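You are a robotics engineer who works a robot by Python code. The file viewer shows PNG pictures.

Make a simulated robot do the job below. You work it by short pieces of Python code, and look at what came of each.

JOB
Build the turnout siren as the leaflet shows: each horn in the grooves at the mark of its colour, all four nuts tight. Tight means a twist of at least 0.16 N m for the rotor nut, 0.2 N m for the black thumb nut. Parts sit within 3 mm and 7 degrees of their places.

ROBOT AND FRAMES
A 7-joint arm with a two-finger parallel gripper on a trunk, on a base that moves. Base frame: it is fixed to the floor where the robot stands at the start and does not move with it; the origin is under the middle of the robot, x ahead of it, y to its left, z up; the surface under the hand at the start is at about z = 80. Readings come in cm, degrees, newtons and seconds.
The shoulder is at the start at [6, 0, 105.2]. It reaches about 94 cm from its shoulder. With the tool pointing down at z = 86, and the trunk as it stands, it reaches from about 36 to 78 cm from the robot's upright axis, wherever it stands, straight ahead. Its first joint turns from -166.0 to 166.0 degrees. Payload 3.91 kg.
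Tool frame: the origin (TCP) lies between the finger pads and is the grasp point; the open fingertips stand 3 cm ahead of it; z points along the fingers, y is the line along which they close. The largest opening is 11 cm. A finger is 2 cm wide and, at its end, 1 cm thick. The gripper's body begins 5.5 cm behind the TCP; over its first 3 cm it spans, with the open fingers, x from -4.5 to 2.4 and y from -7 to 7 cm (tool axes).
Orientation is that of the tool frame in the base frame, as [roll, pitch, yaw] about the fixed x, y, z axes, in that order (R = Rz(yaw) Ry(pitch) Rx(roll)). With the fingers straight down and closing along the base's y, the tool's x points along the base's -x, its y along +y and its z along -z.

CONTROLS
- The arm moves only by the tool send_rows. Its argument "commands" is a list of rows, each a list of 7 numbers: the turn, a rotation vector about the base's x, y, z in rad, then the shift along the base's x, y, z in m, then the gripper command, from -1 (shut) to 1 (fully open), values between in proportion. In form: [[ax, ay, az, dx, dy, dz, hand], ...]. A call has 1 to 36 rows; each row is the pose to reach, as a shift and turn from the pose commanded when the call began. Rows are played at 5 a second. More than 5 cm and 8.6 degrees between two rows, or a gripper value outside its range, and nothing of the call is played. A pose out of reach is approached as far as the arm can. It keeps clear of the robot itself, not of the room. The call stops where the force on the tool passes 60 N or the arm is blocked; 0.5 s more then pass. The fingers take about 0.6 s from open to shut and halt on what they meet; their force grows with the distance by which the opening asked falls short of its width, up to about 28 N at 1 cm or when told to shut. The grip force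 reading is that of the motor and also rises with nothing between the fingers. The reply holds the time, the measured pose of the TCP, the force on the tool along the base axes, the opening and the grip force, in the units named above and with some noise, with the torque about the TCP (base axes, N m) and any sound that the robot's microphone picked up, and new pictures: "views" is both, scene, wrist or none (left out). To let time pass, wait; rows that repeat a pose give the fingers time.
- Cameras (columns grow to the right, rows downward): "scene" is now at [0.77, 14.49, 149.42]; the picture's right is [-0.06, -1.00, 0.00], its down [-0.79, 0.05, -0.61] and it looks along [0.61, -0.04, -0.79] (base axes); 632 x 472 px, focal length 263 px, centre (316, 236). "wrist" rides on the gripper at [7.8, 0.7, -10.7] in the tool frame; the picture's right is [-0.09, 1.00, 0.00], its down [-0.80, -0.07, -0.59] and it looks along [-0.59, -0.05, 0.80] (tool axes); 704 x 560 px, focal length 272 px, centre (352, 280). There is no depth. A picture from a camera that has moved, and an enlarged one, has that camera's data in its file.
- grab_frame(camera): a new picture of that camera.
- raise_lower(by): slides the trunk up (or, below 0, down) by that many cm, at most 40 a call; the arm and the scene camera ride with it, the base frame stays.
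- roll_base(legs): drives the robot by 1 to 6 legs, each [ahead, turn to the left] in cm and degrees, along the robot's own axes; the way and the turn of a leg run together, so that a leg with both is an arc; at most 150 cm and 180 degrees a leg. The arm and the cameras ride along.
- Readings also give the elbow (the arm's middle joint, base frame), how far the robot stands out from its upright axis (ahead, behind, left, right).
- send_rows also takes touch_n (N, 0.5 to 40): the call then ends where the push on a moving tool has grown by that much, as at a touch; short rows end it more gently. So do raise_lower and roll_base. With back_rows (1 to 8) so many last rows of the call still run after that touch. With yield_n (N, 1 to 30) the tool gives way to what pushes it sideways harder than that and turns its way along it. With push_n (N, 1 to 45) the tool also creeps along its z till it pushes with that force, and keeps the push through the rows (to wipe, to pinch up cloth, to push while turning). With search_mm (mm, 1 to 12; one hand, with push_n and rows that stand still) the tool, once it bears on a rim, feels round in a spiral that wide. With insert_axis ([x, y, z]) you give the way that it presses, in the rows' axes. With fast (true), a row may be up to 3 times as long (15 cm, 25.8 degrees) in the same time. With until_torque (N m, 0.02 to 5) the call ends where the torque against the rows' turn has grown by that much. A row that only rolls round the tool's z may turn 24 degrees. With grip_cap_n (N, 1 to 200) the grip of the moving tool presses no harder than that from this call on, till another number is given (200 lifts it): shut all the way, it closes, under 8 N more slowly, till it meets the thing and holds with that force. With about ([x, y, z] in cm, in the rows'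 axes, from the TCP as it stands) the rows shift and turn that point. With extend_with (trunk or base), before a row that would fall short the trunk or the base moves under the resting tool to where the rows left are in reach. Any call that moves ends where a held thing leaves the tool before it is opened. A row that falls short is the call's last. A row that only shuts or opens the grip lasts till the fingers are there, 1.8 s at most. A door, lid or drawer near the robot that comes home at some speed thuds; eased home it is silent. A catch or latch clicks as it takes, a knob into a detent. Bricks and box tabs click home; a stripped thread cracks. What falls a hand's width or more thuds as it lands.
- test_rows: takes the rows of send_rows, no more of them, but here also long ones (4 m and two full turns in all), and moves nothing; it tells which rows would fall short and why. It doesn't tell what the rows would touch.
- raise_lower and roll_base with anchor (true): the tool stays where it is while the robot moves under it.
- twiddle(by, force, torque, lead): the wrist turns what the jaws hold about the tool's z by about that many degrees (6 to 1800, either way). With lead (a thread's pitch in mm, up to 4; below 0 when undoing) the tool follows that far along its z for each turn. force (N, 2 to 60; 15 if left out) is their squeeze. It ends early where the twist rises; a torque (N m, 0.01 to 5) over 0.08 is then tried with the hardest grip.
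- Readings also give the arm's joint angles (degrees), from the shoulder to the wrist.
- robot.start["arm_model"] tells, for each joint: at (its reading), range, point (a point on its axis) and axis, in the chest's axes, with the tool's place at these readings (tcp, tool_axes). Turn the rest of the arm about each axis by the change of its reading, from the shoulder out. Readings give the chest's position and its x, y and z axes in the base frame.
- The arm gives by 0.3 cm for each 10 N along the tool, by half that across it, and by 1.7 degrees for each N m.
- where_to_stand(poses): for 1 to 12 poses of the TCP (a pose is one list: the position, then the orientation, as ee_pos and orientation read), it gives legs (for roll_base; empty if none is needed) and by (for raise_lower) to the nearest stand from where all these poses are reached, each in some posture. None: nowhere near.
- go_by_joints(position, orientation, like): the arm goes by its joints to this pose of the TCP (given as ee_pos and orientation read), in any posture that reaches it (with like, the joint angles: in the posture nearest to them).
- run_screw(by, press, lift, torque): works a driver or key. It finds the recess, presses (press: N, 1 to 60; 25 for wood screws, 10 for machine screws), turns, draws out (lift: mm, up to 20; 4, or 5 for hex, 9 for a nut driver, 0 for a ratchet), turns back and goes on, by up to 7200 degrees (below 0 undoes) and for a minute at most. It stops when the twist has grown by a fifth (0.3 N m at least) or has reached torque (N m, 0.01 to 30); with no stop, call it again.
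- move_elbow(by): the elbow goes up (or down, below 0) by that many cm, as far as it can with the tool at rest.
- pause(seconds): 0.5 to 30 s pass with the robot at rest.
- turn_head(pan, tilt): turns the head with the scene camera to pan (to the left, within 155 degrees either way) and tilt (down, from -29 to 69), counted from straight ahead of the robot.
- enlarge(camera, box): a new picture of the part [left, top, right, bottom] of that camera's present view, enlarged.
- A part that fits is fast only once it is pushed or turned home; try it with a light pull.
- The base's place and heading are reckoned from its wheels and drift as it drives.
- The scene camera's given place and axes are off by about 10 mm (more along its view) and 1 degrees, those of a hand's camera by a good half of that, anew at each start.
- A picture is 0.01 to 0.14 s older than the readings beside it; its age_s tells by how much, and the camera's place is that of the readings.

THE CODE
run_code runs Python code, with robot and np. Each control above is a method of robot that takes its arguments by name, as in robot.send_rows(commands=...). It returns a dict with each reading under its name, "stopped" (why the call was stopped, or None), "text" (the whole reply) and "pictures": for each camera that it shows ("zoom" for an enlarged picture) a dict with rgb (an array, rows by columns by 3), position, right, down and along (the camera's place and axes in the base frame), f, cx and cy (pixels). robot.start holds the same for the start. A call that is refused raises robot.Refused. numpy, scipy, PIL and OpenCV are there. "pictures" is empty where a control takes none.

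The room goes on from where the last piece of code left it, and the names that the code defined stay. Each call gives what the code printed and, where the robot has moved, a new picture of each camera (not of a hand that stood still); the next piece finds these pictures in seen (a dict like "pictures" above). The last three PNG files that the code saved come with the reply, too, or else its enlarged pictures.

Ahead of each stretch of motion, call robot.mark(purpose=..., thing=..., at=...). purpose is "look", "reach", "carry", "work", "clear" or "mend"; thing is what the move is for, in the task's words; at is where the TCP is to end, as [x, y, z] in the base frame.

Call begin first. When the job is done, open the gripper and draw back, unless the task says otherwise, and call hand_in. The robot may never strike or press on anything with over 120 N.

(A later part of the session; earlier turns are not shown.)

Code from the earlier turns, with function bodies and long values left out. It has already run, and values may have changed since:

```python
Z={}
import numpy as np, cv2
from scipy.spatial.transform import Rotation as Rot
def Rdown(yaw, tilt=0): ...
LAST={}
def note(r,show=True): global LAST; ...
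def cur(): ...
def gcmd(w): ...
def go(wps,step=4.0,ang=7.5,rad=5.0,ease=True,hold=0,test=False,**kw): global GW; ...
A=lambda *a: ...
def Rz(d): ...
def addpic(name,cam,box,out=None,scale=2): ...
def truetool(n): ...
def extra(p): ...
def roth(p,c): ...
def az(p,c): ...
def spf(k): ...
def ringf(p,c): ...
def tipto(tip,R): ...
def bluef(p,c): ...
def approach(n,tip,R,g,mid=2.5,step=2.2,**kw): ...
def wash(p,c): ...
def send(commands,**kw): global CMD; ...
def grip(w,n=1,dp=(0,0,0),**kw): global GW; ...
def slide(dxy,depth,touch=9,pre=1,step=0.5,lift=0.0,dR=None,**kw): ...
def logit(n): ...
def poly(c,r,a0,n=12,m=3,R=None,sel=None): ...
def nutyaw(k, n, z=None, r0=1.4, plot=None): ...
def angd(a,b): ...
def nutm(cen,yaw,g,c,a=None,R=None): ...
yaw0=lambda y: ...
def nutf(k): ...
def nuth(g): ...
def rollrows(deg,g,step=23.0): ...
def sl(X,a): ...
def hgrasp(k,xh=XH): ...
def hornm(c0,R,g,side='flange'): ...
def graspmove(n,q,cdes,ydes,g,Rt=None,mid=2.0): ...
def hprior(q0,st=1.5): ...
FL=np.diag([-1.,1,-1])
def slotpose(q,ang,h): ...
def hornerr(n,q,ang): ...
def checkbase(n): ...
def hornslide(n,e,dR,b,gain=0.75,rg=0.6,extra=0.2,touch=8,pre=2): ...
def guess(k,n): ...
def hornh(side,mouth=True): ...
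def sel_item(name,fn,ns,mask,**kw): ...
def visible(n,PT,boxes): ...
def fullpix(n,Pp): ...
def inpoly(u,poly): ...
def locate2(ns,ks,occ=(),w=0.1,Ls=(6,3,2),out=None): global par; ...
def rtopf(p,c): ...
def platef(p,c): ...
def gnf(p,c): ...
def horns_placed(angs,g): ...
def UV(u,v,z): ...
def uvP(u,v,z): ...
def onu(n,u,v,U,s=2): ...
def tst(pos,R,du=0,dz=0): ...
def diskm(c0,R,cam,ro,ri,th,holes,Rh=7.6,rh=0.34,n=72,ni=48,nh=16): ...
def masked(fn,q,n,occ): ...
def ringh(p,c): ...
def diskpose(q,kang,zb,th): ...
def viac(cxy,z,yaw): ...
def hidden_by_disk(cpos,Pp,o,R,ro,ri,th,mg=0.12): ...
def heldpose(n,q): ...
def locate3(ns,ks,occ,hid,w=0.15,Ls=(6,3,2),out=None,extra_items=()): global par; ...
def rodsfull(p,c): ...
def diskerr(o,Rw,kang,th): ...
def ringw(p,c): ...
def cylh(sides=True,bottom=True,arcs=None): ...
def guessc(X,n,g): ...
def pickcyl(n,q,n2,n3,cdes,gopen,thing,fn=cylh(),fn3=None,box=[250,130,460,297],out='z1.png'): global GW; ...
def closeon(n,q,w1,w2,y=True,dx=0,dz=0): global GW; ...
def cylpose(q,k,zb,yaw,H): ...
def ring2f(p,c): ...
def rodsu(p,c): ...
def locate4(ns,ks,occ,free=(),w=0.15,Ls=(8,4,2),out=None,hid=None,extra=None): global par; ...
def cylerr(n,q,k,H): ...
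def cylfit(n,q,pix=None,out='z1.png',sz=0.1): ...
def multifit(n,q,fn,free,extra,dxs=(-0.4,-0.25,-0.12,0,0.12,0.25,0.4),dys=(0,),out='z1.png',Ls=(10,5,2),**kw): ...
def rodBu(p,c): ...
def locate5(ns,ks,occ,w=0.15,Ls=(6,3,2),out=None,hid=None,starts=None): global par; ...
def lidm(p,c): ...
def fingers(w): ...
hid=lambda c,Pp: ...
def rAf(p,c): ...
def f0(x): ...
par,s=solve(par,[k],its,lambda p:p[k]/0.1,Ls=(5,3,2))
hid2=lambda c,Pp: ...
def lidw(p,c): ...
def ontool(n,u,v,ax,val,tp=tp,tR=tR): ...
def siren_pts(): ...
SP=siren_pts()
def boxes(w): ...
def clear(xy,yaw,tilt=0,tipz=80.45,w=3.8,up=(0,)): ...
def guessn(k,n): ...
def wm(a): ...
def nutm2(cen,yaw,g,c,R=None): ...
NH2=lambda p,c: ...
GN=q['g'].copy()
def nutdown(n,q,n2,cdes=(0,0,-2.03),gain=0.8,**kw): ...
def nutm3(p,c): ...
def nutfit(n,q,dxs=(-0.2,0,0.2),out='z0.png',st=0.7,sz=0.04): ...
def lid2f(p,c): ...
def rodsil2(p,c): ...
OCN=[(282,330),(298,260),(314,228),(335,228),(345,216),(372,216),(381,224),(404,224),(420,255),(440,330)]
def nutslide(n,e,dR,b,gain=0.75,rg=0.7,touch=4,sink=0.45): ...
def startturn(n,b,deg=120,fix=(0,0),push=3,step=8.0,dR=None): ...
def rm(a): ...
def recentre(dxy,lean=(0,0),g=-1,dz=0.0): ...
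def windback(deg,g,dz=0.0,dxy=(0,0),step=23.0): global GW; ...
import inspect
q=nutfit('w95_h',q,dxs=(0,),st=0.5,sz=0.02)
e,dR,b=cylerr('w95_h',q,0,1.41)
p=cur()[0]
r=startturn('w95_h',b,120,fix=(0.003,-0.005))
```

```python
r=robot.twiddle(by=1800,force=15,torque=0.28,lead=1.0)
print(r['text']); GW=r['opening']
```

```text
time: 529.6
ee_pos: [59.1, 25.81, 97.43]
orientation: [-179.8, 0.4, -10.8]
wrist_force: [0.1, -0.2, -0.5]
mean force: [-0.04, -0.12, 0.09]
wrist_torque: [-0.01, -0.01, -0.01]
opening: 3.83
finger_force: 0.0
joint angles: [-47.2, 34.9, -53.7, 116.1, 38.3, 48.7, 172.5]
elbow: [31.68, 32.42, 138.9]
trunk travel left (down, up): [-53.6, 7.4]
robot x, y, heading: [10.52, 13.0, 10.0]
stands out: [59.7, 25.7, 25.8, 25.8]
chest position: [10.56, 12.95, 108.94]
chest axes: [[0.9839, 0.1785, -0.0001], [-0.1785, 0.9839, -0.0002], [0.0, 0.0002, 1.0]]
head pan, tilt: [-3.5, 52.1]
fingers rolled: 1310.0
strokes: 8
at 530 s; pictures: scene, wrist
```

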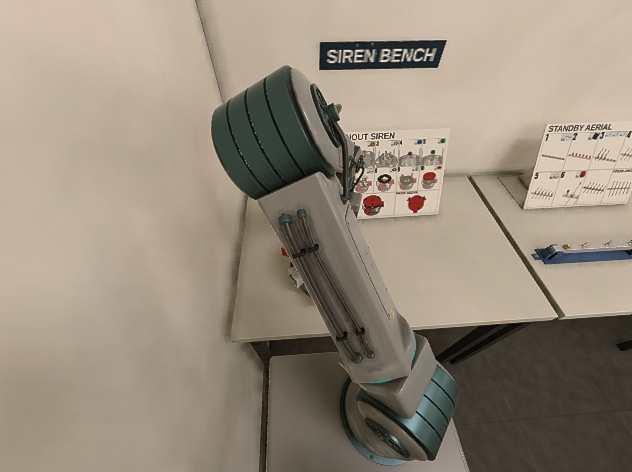

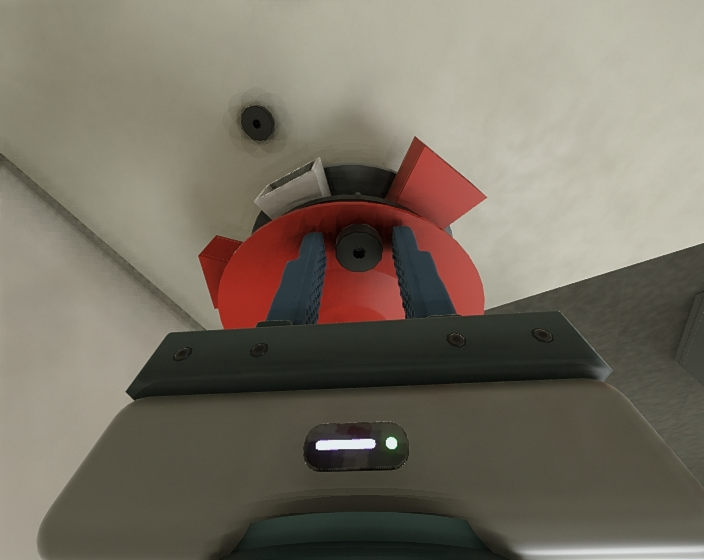

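```python
addpic('w96_h','wrist',[280,180,440,307]); addpic('w96_g','wrist',[210,100,520,347])
locate5(['w96_g','w96_h'],('lid2','blk3'),[OCN],w=0.1,out='z1.png')
q0=dict(q); q0['t']=A(0,0)
tp,tR=truetool('w96_h'); M=tR.T; 
q0['t']=np.degrees(Rot.from_matrix(M@Rz(-np.degrees(np.arctan2(M[1,0],M[0,0])))).as_rotvec()[:2])
best=None
for y0 in (-10,0,10):
    q0['y']=A(y0)
    qq=multifit('w96_h',q0,NH2,['c','y'],lambda p:A((p['c'][2]+2.0)/0.3),dxs=(0,),dys=(0,),gam=0.6,out='z0.png')
    if best is None or qq['fit'][0]>best['fit'][0]: best=qq
qq=multifit('w96_h',best,NH2,['c','y'],lambda p:A((p['c'][2]+2.0)/0.3),dxs=(0,),dys=(0,),gam=0.6,out='z0.png')
e,dR,b=cylerr('w96_h',qq,0,1.41); print(b, tp)
```

```text
blk3/w96_g 29/30/30 0.38; lid2/w96_g 44/45/45 0.16; lid2/w96_h 15/15/15 0.29
n_w96 [-0.06 -0.04 -0.04 -0.11 -0.02  0.22] [0.02 0.01 0.01 0.04 0.06 0.02]
w96_h inliers 45 / 50 {'c': [-0.087, 0.026, -1.903], 'y': [-7.613]}
w96_h inliers 45 / 50 {'c': [-0.087, 0.026, -1.903], 'y': [-7.608]}
w96_h inliers 29 / 50 {'c': [-0.103, 0.024, -1.873], 'y': [18.747]}
w96_h inliers 45 / 50 {'c': [-0.087, 0.026, -1.903], 'y': [-7.612]}
bore foot from rod tip [ 0.07 -0.   -0.72] lean [-0.  0.]
[59.1  25.91 94.12] [59.04 25.96 97.44]
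at 530 s; pictures: z1.png, z0.png
```

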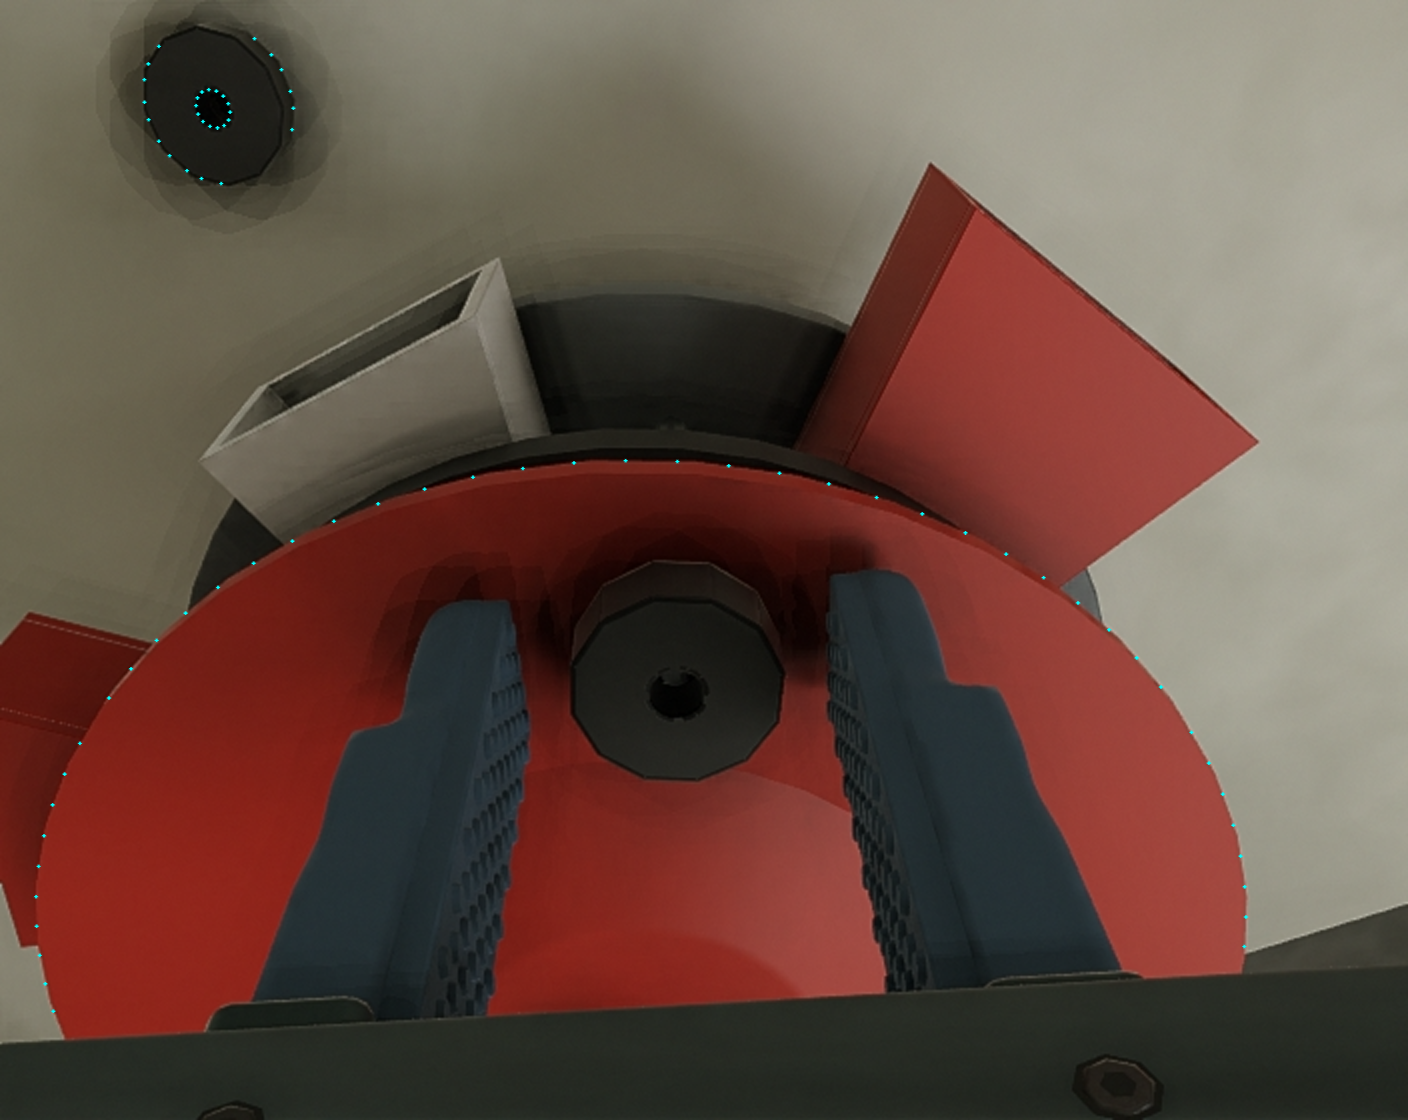

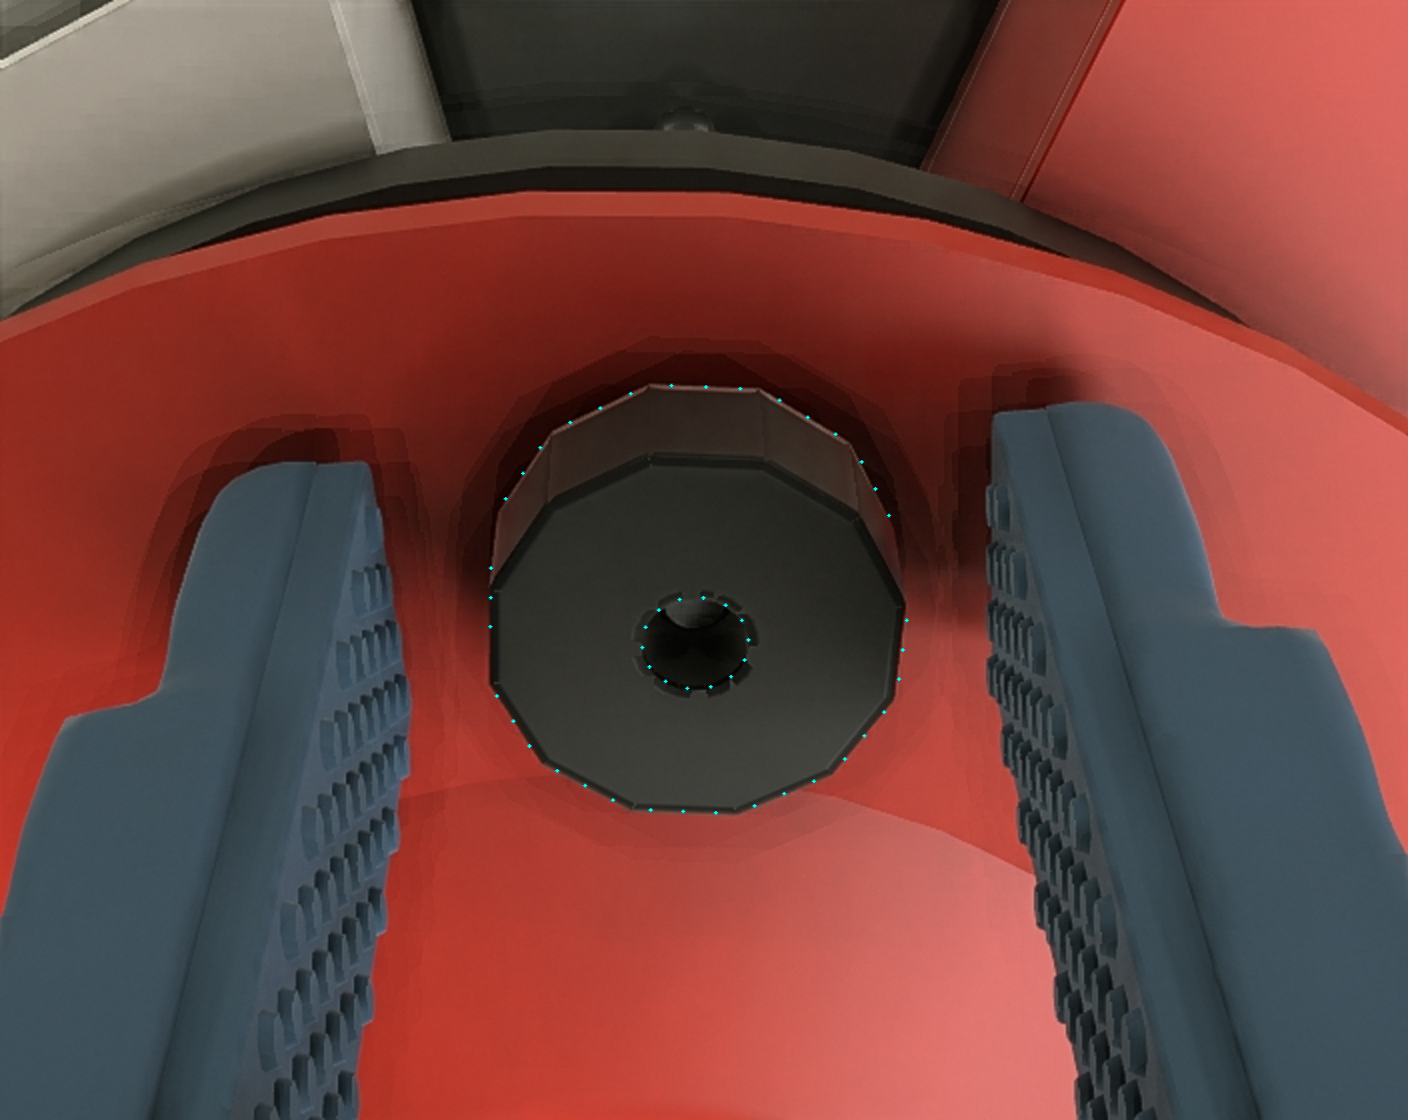

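```python
windback(240,3.4,dz=0.08)
r=robot.twiddle(by=900,force=15,torque=0.28,lead=1.0)
print(r['text']); GW=r['opening']
```

```text
t 532.6 stopped: None pos [59.01, 25.77, 97.6] ori [-179.8, 0.4, -130.3] F [-0.6, -0.1, -0.4] T [-0.01, 0.01, 0.0] open 3.47 ff 0.0
   > joints allow a turn about the tool's z of: [260.0, -190.0]
[-3.6, 23.4, 1.8, 116.6, -0.9, 39.5, -33.4]
time: 572.3
ee_pos: [59.01, 25.81, 97.55]
orientation: [179.8, -0.3, 38.7]
wrist_force: [0.4, 0.4, 0.0]
mean force: [0.05, 0.17, -0.17]
wrist_torque: [0.01, -0.01, -0.02]
opening: 4.14
finger_force: 0.0
joint angles: [-37.8, 28.9, -40.1, 116.4, 27.0, 43.6, 132.8]
elbow: [32.38, 27.85, 141.17]
trunk travel left (down, up): [-53.6, 7.4]
robot x, y, heading: [10.52, 13.0, 10.0]
stands out: [59.7, 25.7, 25.8, 25.8]
chest position: [10.56, 12.95, 108.9]
chest axes: [[0.9839, 0.1785, -0.0001], [-0.1785, 0.9839, -0.0001], [0.0, 0.0001, 1.0]]
head pan, tilt: [-3.5, 52.1]
fingers rolled: 547.0
strokes: 5
stopped: the twist at the wrist rose to the torque asked for
at 572 s; pictures: scene, wrist
```

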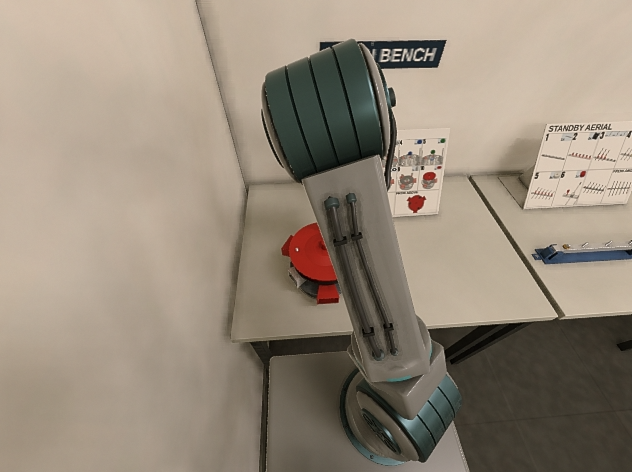

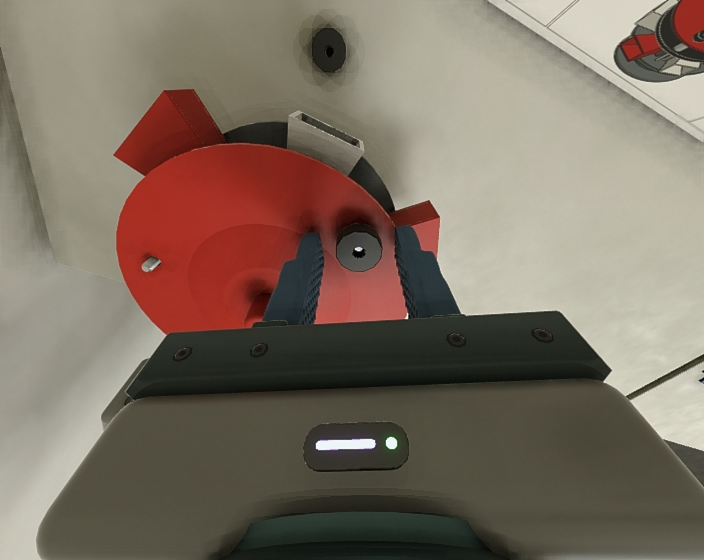

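```python
addpic('w97_h','wrist',[280,180,440,307]); addpic('w97_g','wrist',[80,15,470,325])
locate5(['w97_g','w97_h'],('lid2','blk3','rtop'),[OCN],w=0.1,out='z1.png')
q0=dict(qq)
tp,tR=truetool('w97_h'); M=tR.T; 
q0['t']=np.degrees(Rot.from_matrix(M@Rz(-np.degrees(np.arctan2(M[1,0],M[0,0])))).as_rotvec()[:2])
best=None
for y0 in (-10,0,10):
    q0['y']=A(y0)
    q1=multifit('w97_h',q0,NH2,['c','y'],lambda p:A((p['c'][2]+2.1)/0.3),dxs=(0,),dys=(0,),gam=0.6,out='z0.png')
    if best is None or q1['fit'][0]>best['fit'][0]: best=q1
q1=multifit('w97_h',best,NH2,['c','y'],lambda p:A((p['c'][2]+2.1)/0.3),dxs=(0,),dys=(0,),gam=0.6,out='z0.png')
e,dR,b=cylerr('w97_h',q1,0,1.41); print(b, tp)
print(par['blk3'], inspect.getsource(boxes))
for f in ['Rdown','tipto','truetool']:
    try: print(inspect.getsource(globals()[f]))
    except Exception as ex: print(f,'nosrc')
print(SP.shape, SP.min(0), SP.max(0))
```

```text
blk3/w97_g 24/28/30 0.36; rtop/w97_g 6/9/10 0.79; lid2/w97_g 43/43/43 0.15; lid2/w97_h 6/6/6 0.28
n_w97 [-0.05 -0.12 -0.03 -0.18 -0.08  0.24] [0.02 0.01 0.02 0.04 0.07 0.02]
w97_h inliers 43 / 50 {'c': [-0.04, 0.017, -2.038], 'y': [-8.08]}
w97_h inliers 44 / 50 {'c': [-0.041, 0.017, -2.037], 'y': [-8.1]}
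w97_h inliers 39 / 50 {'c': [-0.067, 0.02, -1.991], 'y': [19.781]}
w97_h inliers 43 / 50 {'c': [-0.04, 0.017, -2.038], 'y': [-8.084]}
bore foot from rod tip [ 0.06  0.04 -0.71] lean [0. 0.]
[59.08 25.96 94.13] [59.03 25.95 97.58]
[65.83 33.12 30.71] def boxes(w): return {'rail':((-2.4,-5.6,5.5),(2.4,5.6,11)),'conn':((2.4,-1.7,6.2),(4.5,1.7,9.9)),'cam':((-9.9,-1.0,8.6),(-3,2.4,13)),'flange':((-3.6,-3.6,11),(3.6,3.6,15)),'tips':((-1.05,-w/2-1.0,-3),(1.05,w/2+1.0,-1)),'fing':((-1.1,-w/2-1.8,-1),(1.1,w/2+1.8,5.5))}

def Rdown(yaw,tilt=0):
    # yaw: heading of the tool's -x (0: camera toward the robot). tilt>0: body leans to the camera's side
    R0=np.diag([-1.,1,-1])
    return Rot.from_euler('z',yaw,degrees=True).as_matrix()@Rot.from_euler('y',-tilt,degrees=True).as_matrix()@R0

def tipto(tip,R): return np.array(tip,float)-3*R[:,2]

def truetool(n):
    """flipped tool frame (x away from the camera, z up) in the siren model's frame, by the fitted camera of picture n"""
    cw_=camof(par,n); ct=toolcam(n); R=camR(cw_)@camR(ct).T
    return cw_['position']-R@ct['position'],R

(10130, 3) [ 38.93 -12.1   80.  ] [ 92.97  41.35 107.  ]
at 572 s; pictures: z1.png, z0.png
```

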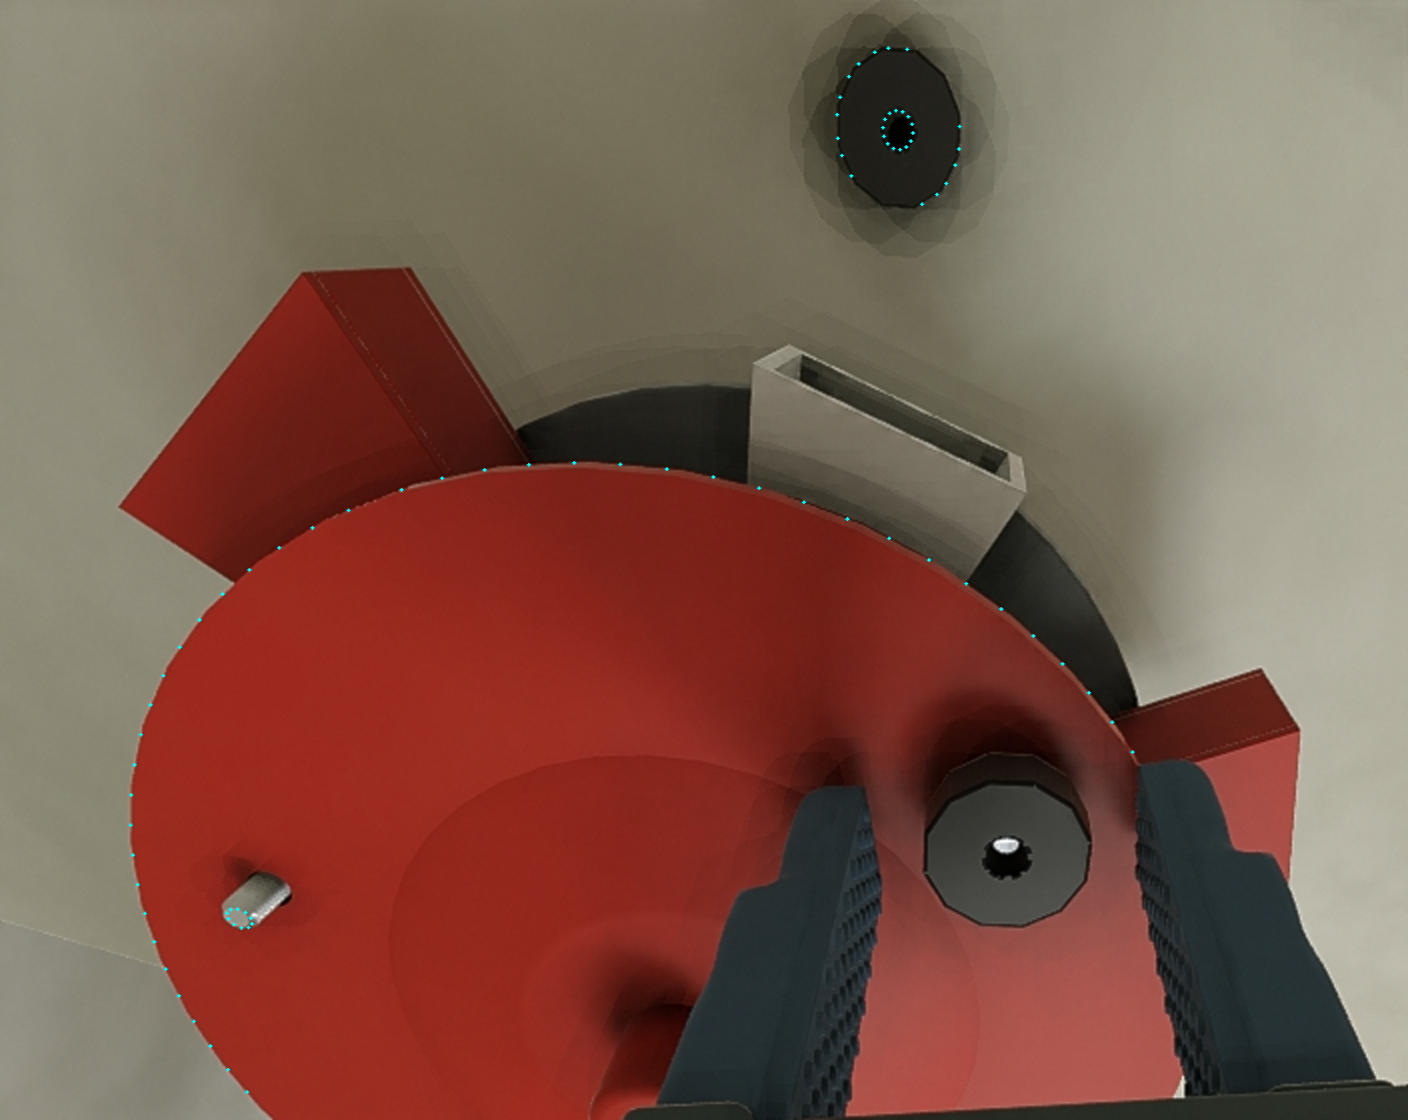

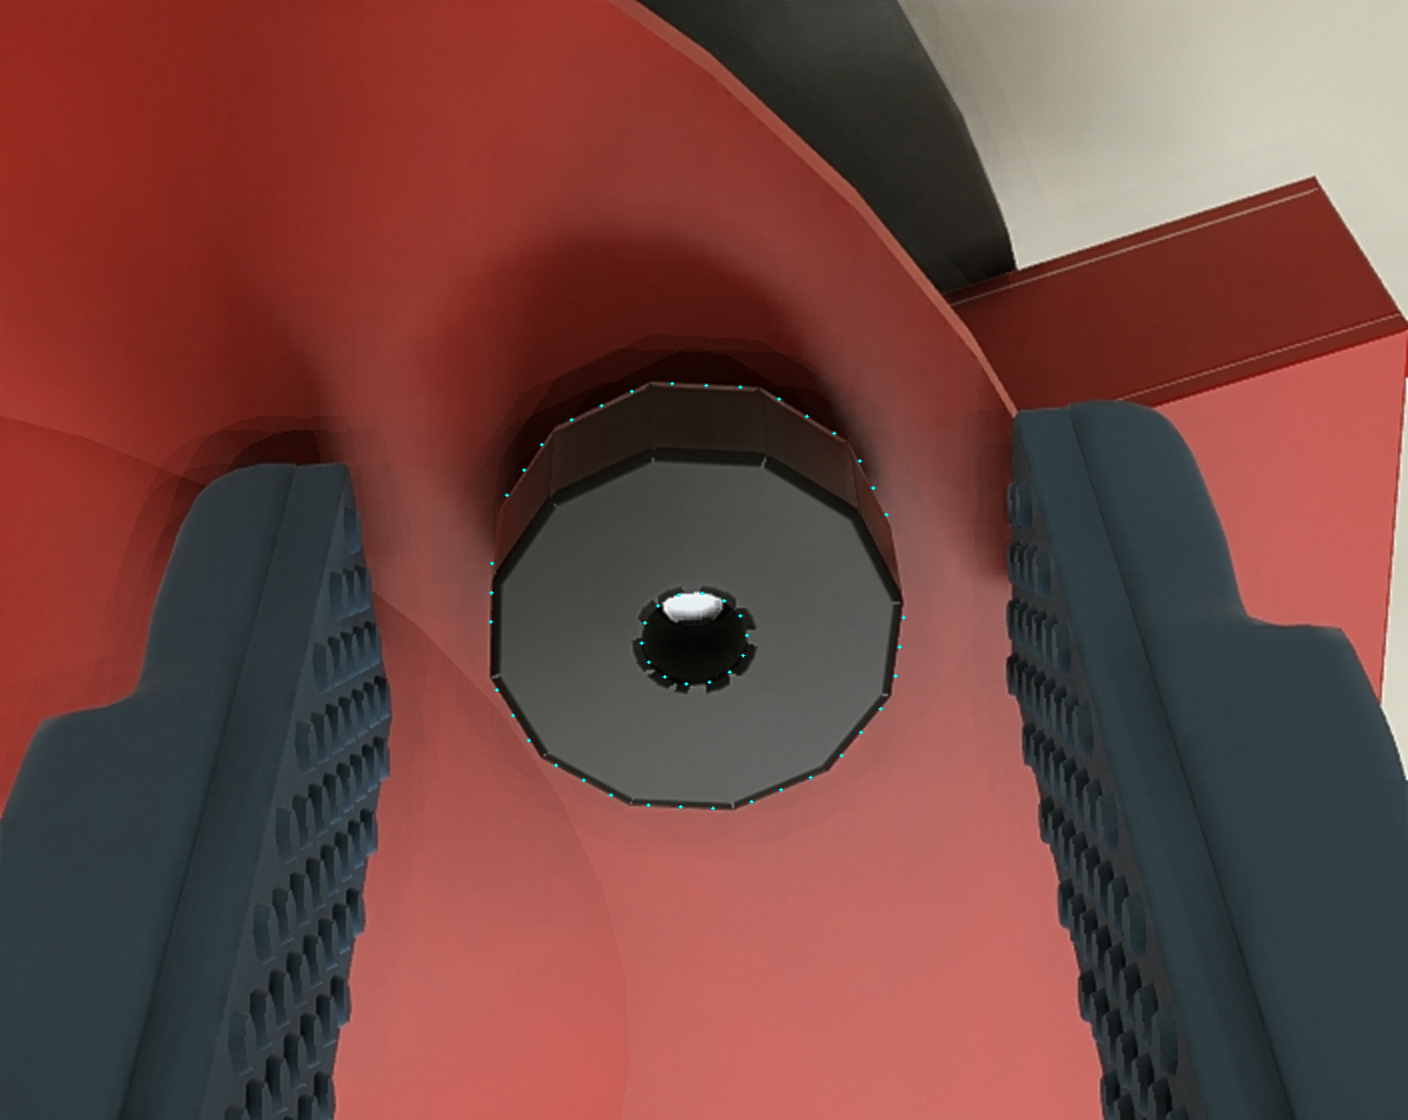

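```python
from PIL import Image
names=[n for n in Z if n.endswith('_h') and n[0]=='w' and int(n[1:].split('_')[0])>=86]
print(names)
tiles=[]
for n in names:
    im=Z[n]['rgb']; print(n,im.shape, np.round(truetool(n)[0],2))
    c=im[270:370,295:395].astype(float)/255
    c=np.clip(c**0.45*1.3,0,1)
    tiles.append(np.array(Image.fromarray((c*255).astype(np.uint8)).resize((400,400),Image.BICUBIC)))
while len(tiles)%4: tiles.append(np.zeros_like(tiles[0]))
Image.fromarray(np.vstack([np.hstack(tiles[i:i+4]) for i in range(0,len(tiles),4)])).save('z2.png')
```

```text
['w86_h', 'w87_h', 'w88_h', 'w89_h', 'w90_h', 'w91_h', 'w92_h', 'w93_h', 'w94_h', 'w95_h', 'w96_h', 'w97_h']
w86_h (560, 704, 3) [46.05 23.43 98.19]
w87_h (560, 704, 3) [46.02 23.56 97.82]
w88_h (560, 704, 3) [46.2  23.62 97.75]
w89_h (560, 704, 3) [46.08 23.58 97.27]
w90_h (560, 704, 3) [46.15 23.53 97.48]
w91_h (560, 704, 3) [75.97 -2.55 86.28]
w92_h (560, 704, 3) [75.58 -2.51 83.4 ]
w93_h (560, 704, 3) [75.61 -2.56 83.42]
w94_h (560, 704, 3) [58.96 26.01 98.95]
w95_h (560, 704, 3) [59.06 25.89 97.88]
w96_h (560, 704, 3) [59.04 25.96 97.44]
w97_h (560, 704, 3) [59.03 25.95 97.58]
at 572 s; pictures: z2.png
```

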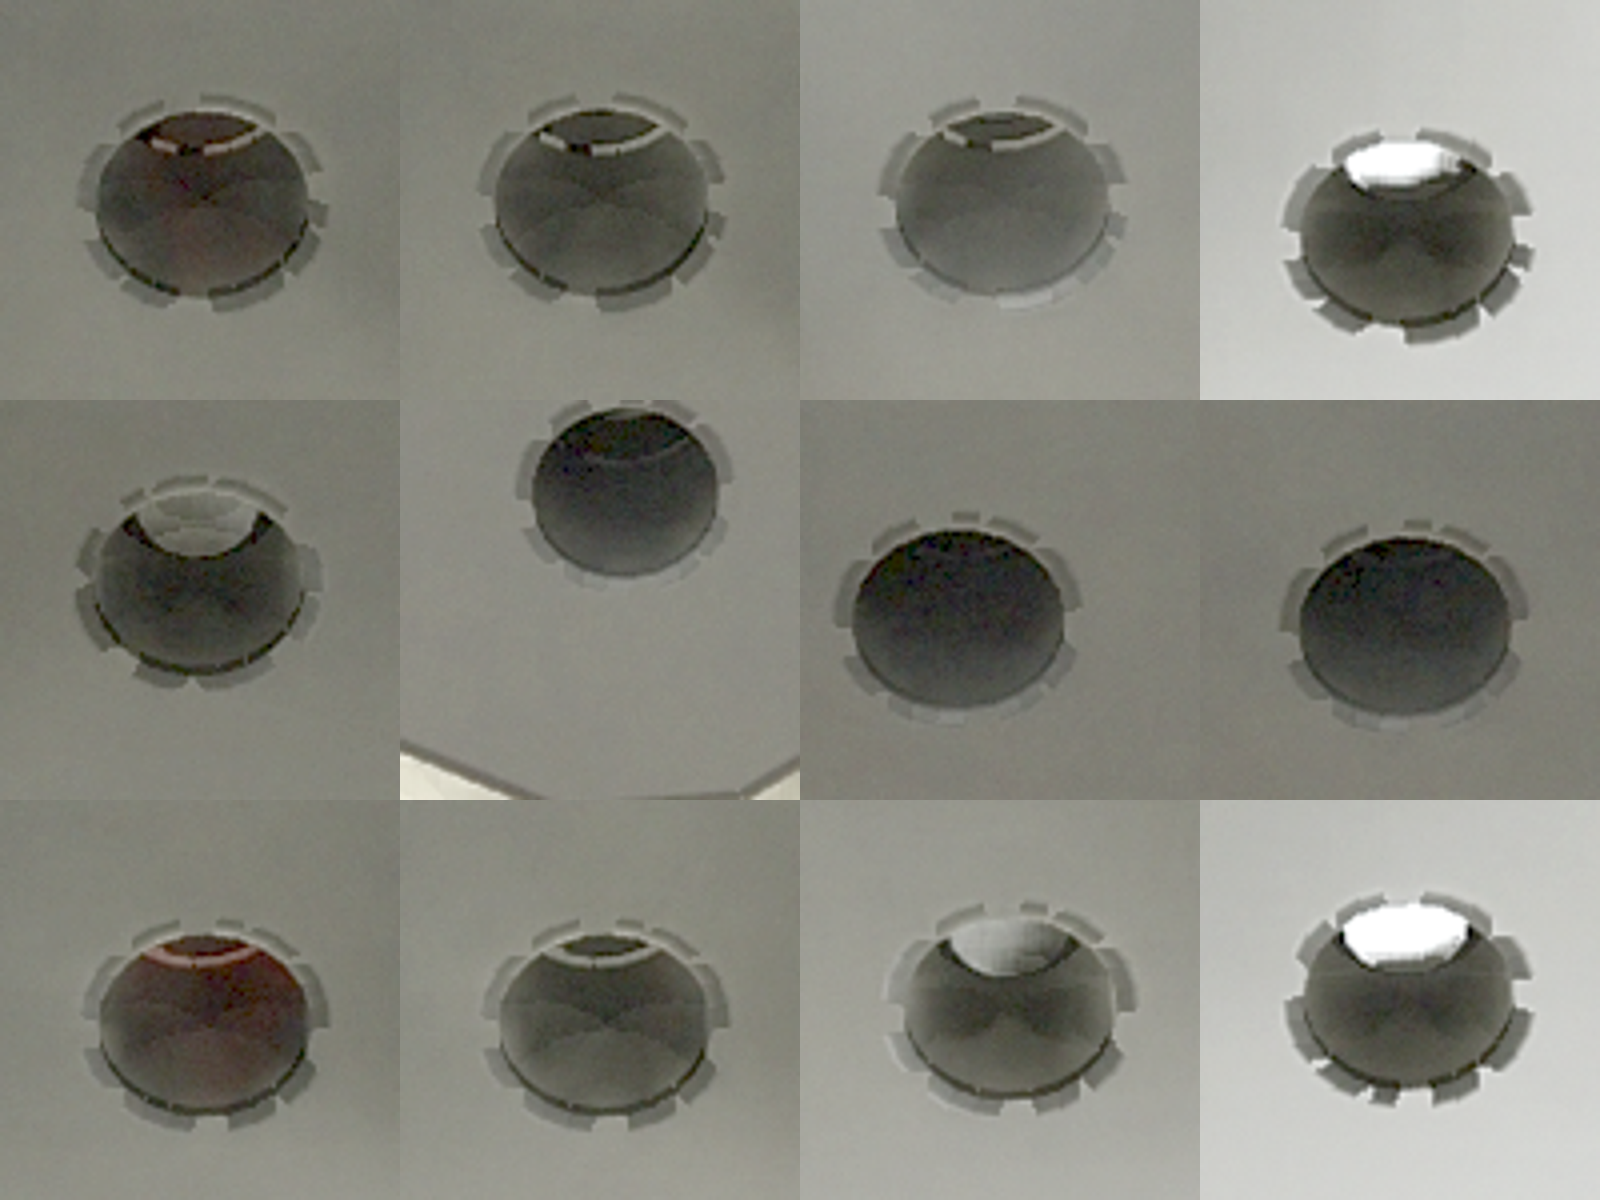

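```python
xy=par['blk3'][:2]
for yaw in (180.7,210.7):
    for tilt in (8,9,10,11,12,14):
        print(yaw,tilt,clear(xy,yaw,tilt,80.5,3.8,up=(0,0.5,1,2,3,4,5,6,7,8,9,10,12,14)))
print(cur(), LAST['joint angles'] if isinstance(LAST,dict) and 'joint angles' in LAST else type(LAST))
import dis
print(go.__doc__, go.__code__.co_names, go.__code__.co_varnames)
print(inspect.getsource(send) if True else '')
```

```text
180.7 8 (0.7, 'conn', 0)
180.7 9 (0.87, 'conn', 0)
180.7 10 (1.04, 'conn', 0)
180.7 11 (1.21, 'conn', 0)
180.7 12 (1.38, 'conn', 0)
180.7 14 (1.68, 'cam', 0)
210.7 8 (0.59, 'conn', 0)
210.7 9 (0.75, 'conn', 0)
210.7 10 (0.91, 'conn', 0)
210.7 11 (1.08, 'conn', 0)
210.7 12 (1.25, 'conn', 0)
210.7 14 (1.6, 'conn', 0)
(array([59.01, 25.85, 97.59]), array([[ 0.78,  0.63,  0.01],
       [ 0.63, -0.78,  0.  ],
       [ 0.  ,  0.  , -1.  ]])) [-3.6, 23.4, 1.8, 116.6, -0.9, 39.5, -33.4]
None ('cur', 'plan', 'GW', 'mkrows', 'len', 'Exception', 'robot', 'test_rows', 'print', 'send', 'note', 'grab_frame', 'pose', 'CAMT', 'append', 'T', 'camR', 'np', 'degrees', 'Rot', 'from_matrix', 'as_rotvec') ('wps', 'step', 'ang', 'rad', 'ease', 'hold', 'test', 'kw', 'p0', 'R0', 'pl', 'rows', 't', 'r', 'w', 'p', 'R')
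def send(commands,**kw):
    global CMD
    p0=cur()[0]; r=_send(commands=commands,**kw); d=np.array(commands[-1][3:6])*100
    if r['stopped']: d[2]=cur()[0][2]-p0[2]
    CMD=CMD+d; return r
at 572 s; pictures: none, as the robot has not moved
```

```python
TL=11; R3=Rdown(180.7,TL); p0,R0=cur()
yaw0=-141.3
print(np.round(Rdown(yaw0)-R0,3))
P1=tipto(A(*xy,95.0),R3); P2=tipto(A(*xy,83.4),R3)
N=19; s=np.linspace(0,1,N+1)[1:]
def sm(x): x=np.clip(x,0,1); return x*x*(3-2*x)
w=np.ones(N); w[0]=0.35; w[1]=0.75; w[-2]=0.7; w[-1]=0.3; th=np.cumsum(w)/w.sum()
rows=[]; poses=[]
for si,ti in zip(s,th):
    f=sm((si-0.14)/0.7)
    z=p0[2]+(101.0-p0[2])*sm(si/0.25)+(P1[2]-101.0)*sm((si-0.68)/0.32)
    p=A(*(p0[:2]+(P1[:2]-p0[:2])*f),z)
    R=Rdown(yaw0+(180.7-yaw0)*ti,TL*sm((si-0.55)/0.45))
    poses.append((p,R))
    rows.append([*map(float,Rot.from_matrix(R@R0.T).as_rotvec()),*map(float,(p-p0)/100),gcmd(3.8 if si>0.2 else 4.14)])
pp,RR=p0,R0
for p,R in poses:
    X=(SP-p)@(R@FL); dm=min(np.linalg.norm(np.maximum(0,np.maximum(np.array(lo)-X,X-np.array(hi))),axis=1).min() for lo,hi in boxes(4.1).values())
    print(np.round(p,2),round(np.degrees(Rot.from_matrix(R@RR.T).magnitude()),1),round(float(np.linalg.norm(p-pp)),2),round(float(dm),2)); pp,RR=p,R
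rows2=rows+[[*rows[-1][:3],*map(float,(P2-p0)/100),rows[-1][6]],[*rows[-1][:3],*map(float,(P2-[0,0,2.9]-p0)/100),rows[-1][6]]]
print(robot.test_rows(commands=rows2)['text'])
```

```text
[[ 0.   -0.   -0.01]
 [-0.   -0.   -0.  ]
 [-0.01 -0.   -0.  ]]
[59.01 25.85 97.98] 6.6 0.39 0.98
[59.01 25.85 98.9 ] 14.1 0.91 1.9
[59.02 25.86 99.95] 18.8 1.06 2.95
[ 59.22  26.06 100.77] 18.8 0.86 3.77
[ 59.62  26.45 101.  ] 18.8 0.6 4.0
[ 60.17  27.   101.  ] 18.8 0.78 4.0
[ 60.86  27.67 101.  ] 18.8 0.96 4.0
[ 61.63  28.43 101.  ] 18.8 1.08 4.0
[ 62.45  29.23 101.  ] 18.8 1.15 4.0
[ 63.28  30.05 101.  ] 18.8 1.17 4.0
[ 64.08  30.85 101.  ] 18.8 1.13 4.0
[ 64.83  31.58 101.  ] 18.8 1.04 4.02
[ 65.47  32.21 101.  ] 18.9 0.9 4.11
[ 65.97  32.7  100.75] 18.9 0.75 4.13
[ 66.29  33.02 100.17] 18.9 0.73 3.87
[66.4  33.13 99.44] 18.9 0.75 3.38
[66.4  33.13 98.72] 18.9 0.72 3.19
[66.4  33.13 98.17] 13.2 0.55 3.33
[66.4  33.13 97.94] 5.7 0.22 3.48
would fall short: row 11, 12, 13, 14, 15, 16, 17 (row 11: joint 7 at its end (1 is at the shoulder); short by 0.4 cm and 102.0 degrees; another posture of the arm reaches the last pose; with extend_with the robot looks for a place from which the rows are in reach)
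at 572 s; pictures: scene, wrist
```

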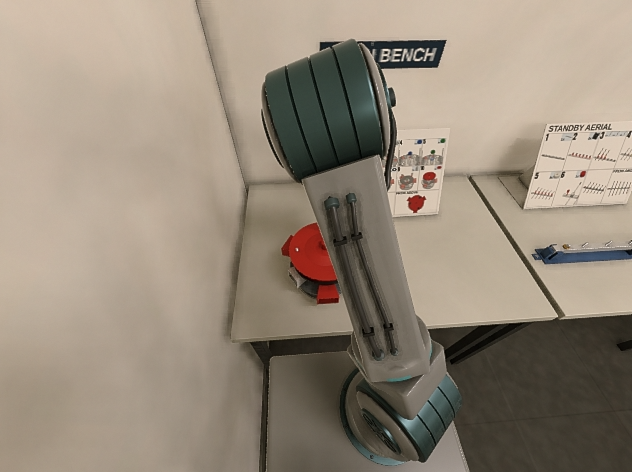

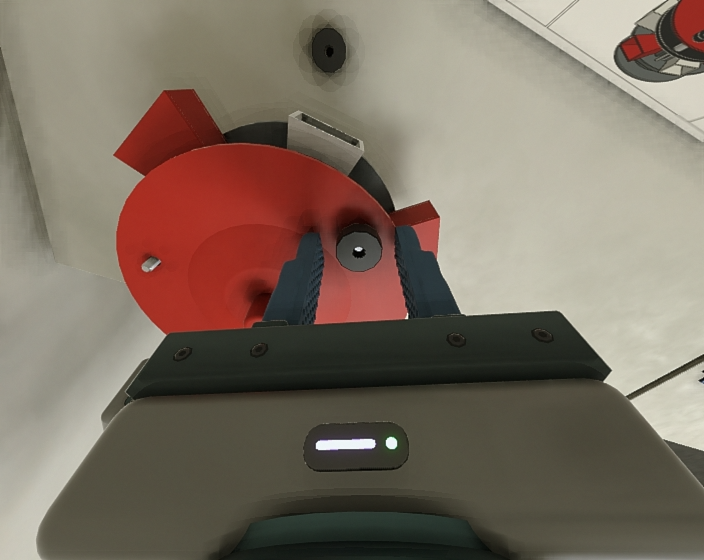

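```python
P1=A(xy[0]+0.3,xy[1],100.2)
N=18; s=np.linspace(0,1,N+1)[1:]
w=np.ones(N); w[0]=0.35; w[1]=0.75; w[-2]=0.75; w[-1]=0.35; th=np.cumsum(w)/w.sum()
rows=[]; TURN=316.0
for si,ti in zip(s,th):
    f=sm((si-0.14)/0.86)
    z=p0[2]+(100.8-p0[2])*sm(si/0.27)+(P1[2]-100.8)*sm((si-0.75)/0.25)
    p=A(*(p0[:2]+(P1[:2]-p0[:2])*f),z)
    rows.append([0,0,float(np.radians(TURN*ti)),*map(float,(p-p0)/100),gcmd(3.8 if si>0.2 else 4.14)])
print(np.round(np.array(rows)*[57.3,57.3,57.3,100,100,100,1],2))
print(robot.test_rows(commands=rows)['text'])
```

```text
[[  0.     0.     6.83   0.     0.     0.35  -0.25]
 [  0.     0.    21.46   0.     0.     1.18  -0.25]
 [  0.     0.    40.97   0.02   0.02   2.16  -0.25]
 [  0.     0.    60.47   0.18   0.19   2.94  -0.31]
 [  0.     0.    79.98   0.49   0.5    3.21  -0.31]
 [  0.     0.    99.49   0.92   0.94   3.21  -0.31]
 [  0.     0.   119.     1.44   1.47   3.21  -0.31]
 [  0.     0.   138.5    2.04   2.09   3.21  -0.31]
 [  0.     0.   158.01   2.7    2.76   3.21  -0.31]
 [  0.     0.   177.52   3.38   3.45   3.21  -0.31]
 [  0.     0.   197.03   4.07   4.16   3.21  -0.31]
 [  0.     0.   216.53   4.74   4.84   3.21  -0.31]
 [  0.     0.   236.04   5.37   5.48   3.21  -0.31]
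 [  0.     0.   255.55   5.94   6.07   3.19  -0.31]
 [  0.     0.   275.06   6.42   6.56   3.05  -0.31]
 [  0.     0.   294.56   6.79   6.94   2.86  -0.31]
 [  0.     0.   309.2    7.03   7.18   2.68  -0.31]
 [  0.     0.   316.02   7.12   7.27   2.61  -0.31]]
every row is in reach
at 572 s; pictures: scene, wrist
```

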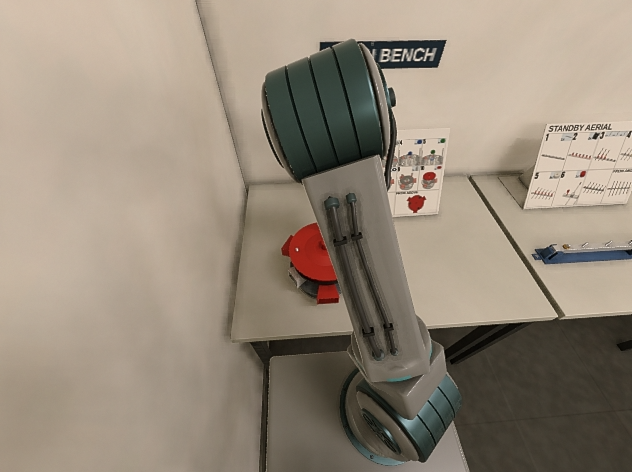

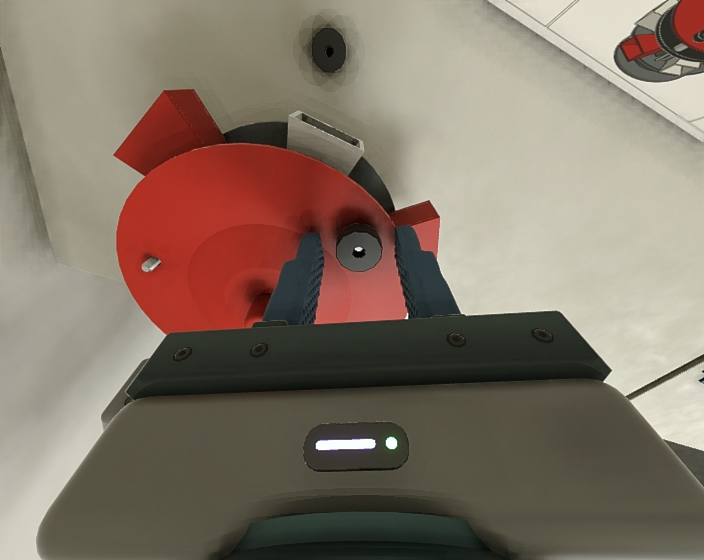

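```python
robot.mark(purpose='reach',thing='black thumb nut',at=[float(x) for x in P2])
r=send(rows,fast=True); note(r); GW=3.8; print(r['joint angles'])
if r['stopped'] is None and np.linalg.norm(cur()[0]-P1)<0.6:
    r=go([(tipto(A(*xy,93.5),R3),R3,3.8),(P2,R3,3.8)],step=2.5,rad=2.0,touch_n=6)
    print(r['joint angles'])
    addpic('w98_h','wrist',[280,150,440,277]); addpic('w98_g','wrist',[150,70,560,396],out='z1.png')
    q=guessn('blk3','w98_h'); q['g']=A(*GN); print(q)
    q=multifit('w98_h',q,NH2,['c','y'],lambda p,z0=q['c'][2]:A((p['c'][2]-z0)/0.15),dxs=(-0.2,0,0.2),dys=(-0.2,0,0.2),gam=0.6,out='z0.png')
```

```text
t 576.3 stopped: None pos [66.05, 33.1, 100.22] ori [179.7, -0.1, -4.9] F [-0.6, -0.3, 0.4] T [-0.02, 0.0, -0.01] open 3.82 ff 0.1
   > joints allow a turn about the tool's z of: [360.0, -60.0]
[11.1, 35.2, 30.6, 96.3, -21.5, 54.4, -137.1]
t 582.2 stopped: None pos [66.46, 33.2, 86.28] ori [-179.8, 10.9, 0.1] F [0.8, -0.3, -0.4] T [-0.01, 0.02, -0.01] open 3.82 ff 0.0
   > joints allow a turn about the tool's z of: [360.0, -50.0]
   at [66.38 33.23 86.23] err [-0.02  0.1  -0.12] rot err [ 0.05 -0.01 -0.47] j [9.8, 54.0, 28.8, 89.5, -23.9, 53.5, -143.1] rows 8
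[9.8, 54.0, 28.8, 89.5, -23.9, 53.5, -143.1]
{'c': array([-0.38,  0.11, -4.84]), 't': array([ 0.01, 10.99]), 'y': array([0.95]), 'g': array([0.33, 1.31, 0.93, 0.03])}
w98_h inliers 48 / 50 {'c': [-0.278, 0.151, -4.815], 'y': [0.045]}
at 582 s; pictures: scene, wrist, z1.png, z0.png
```

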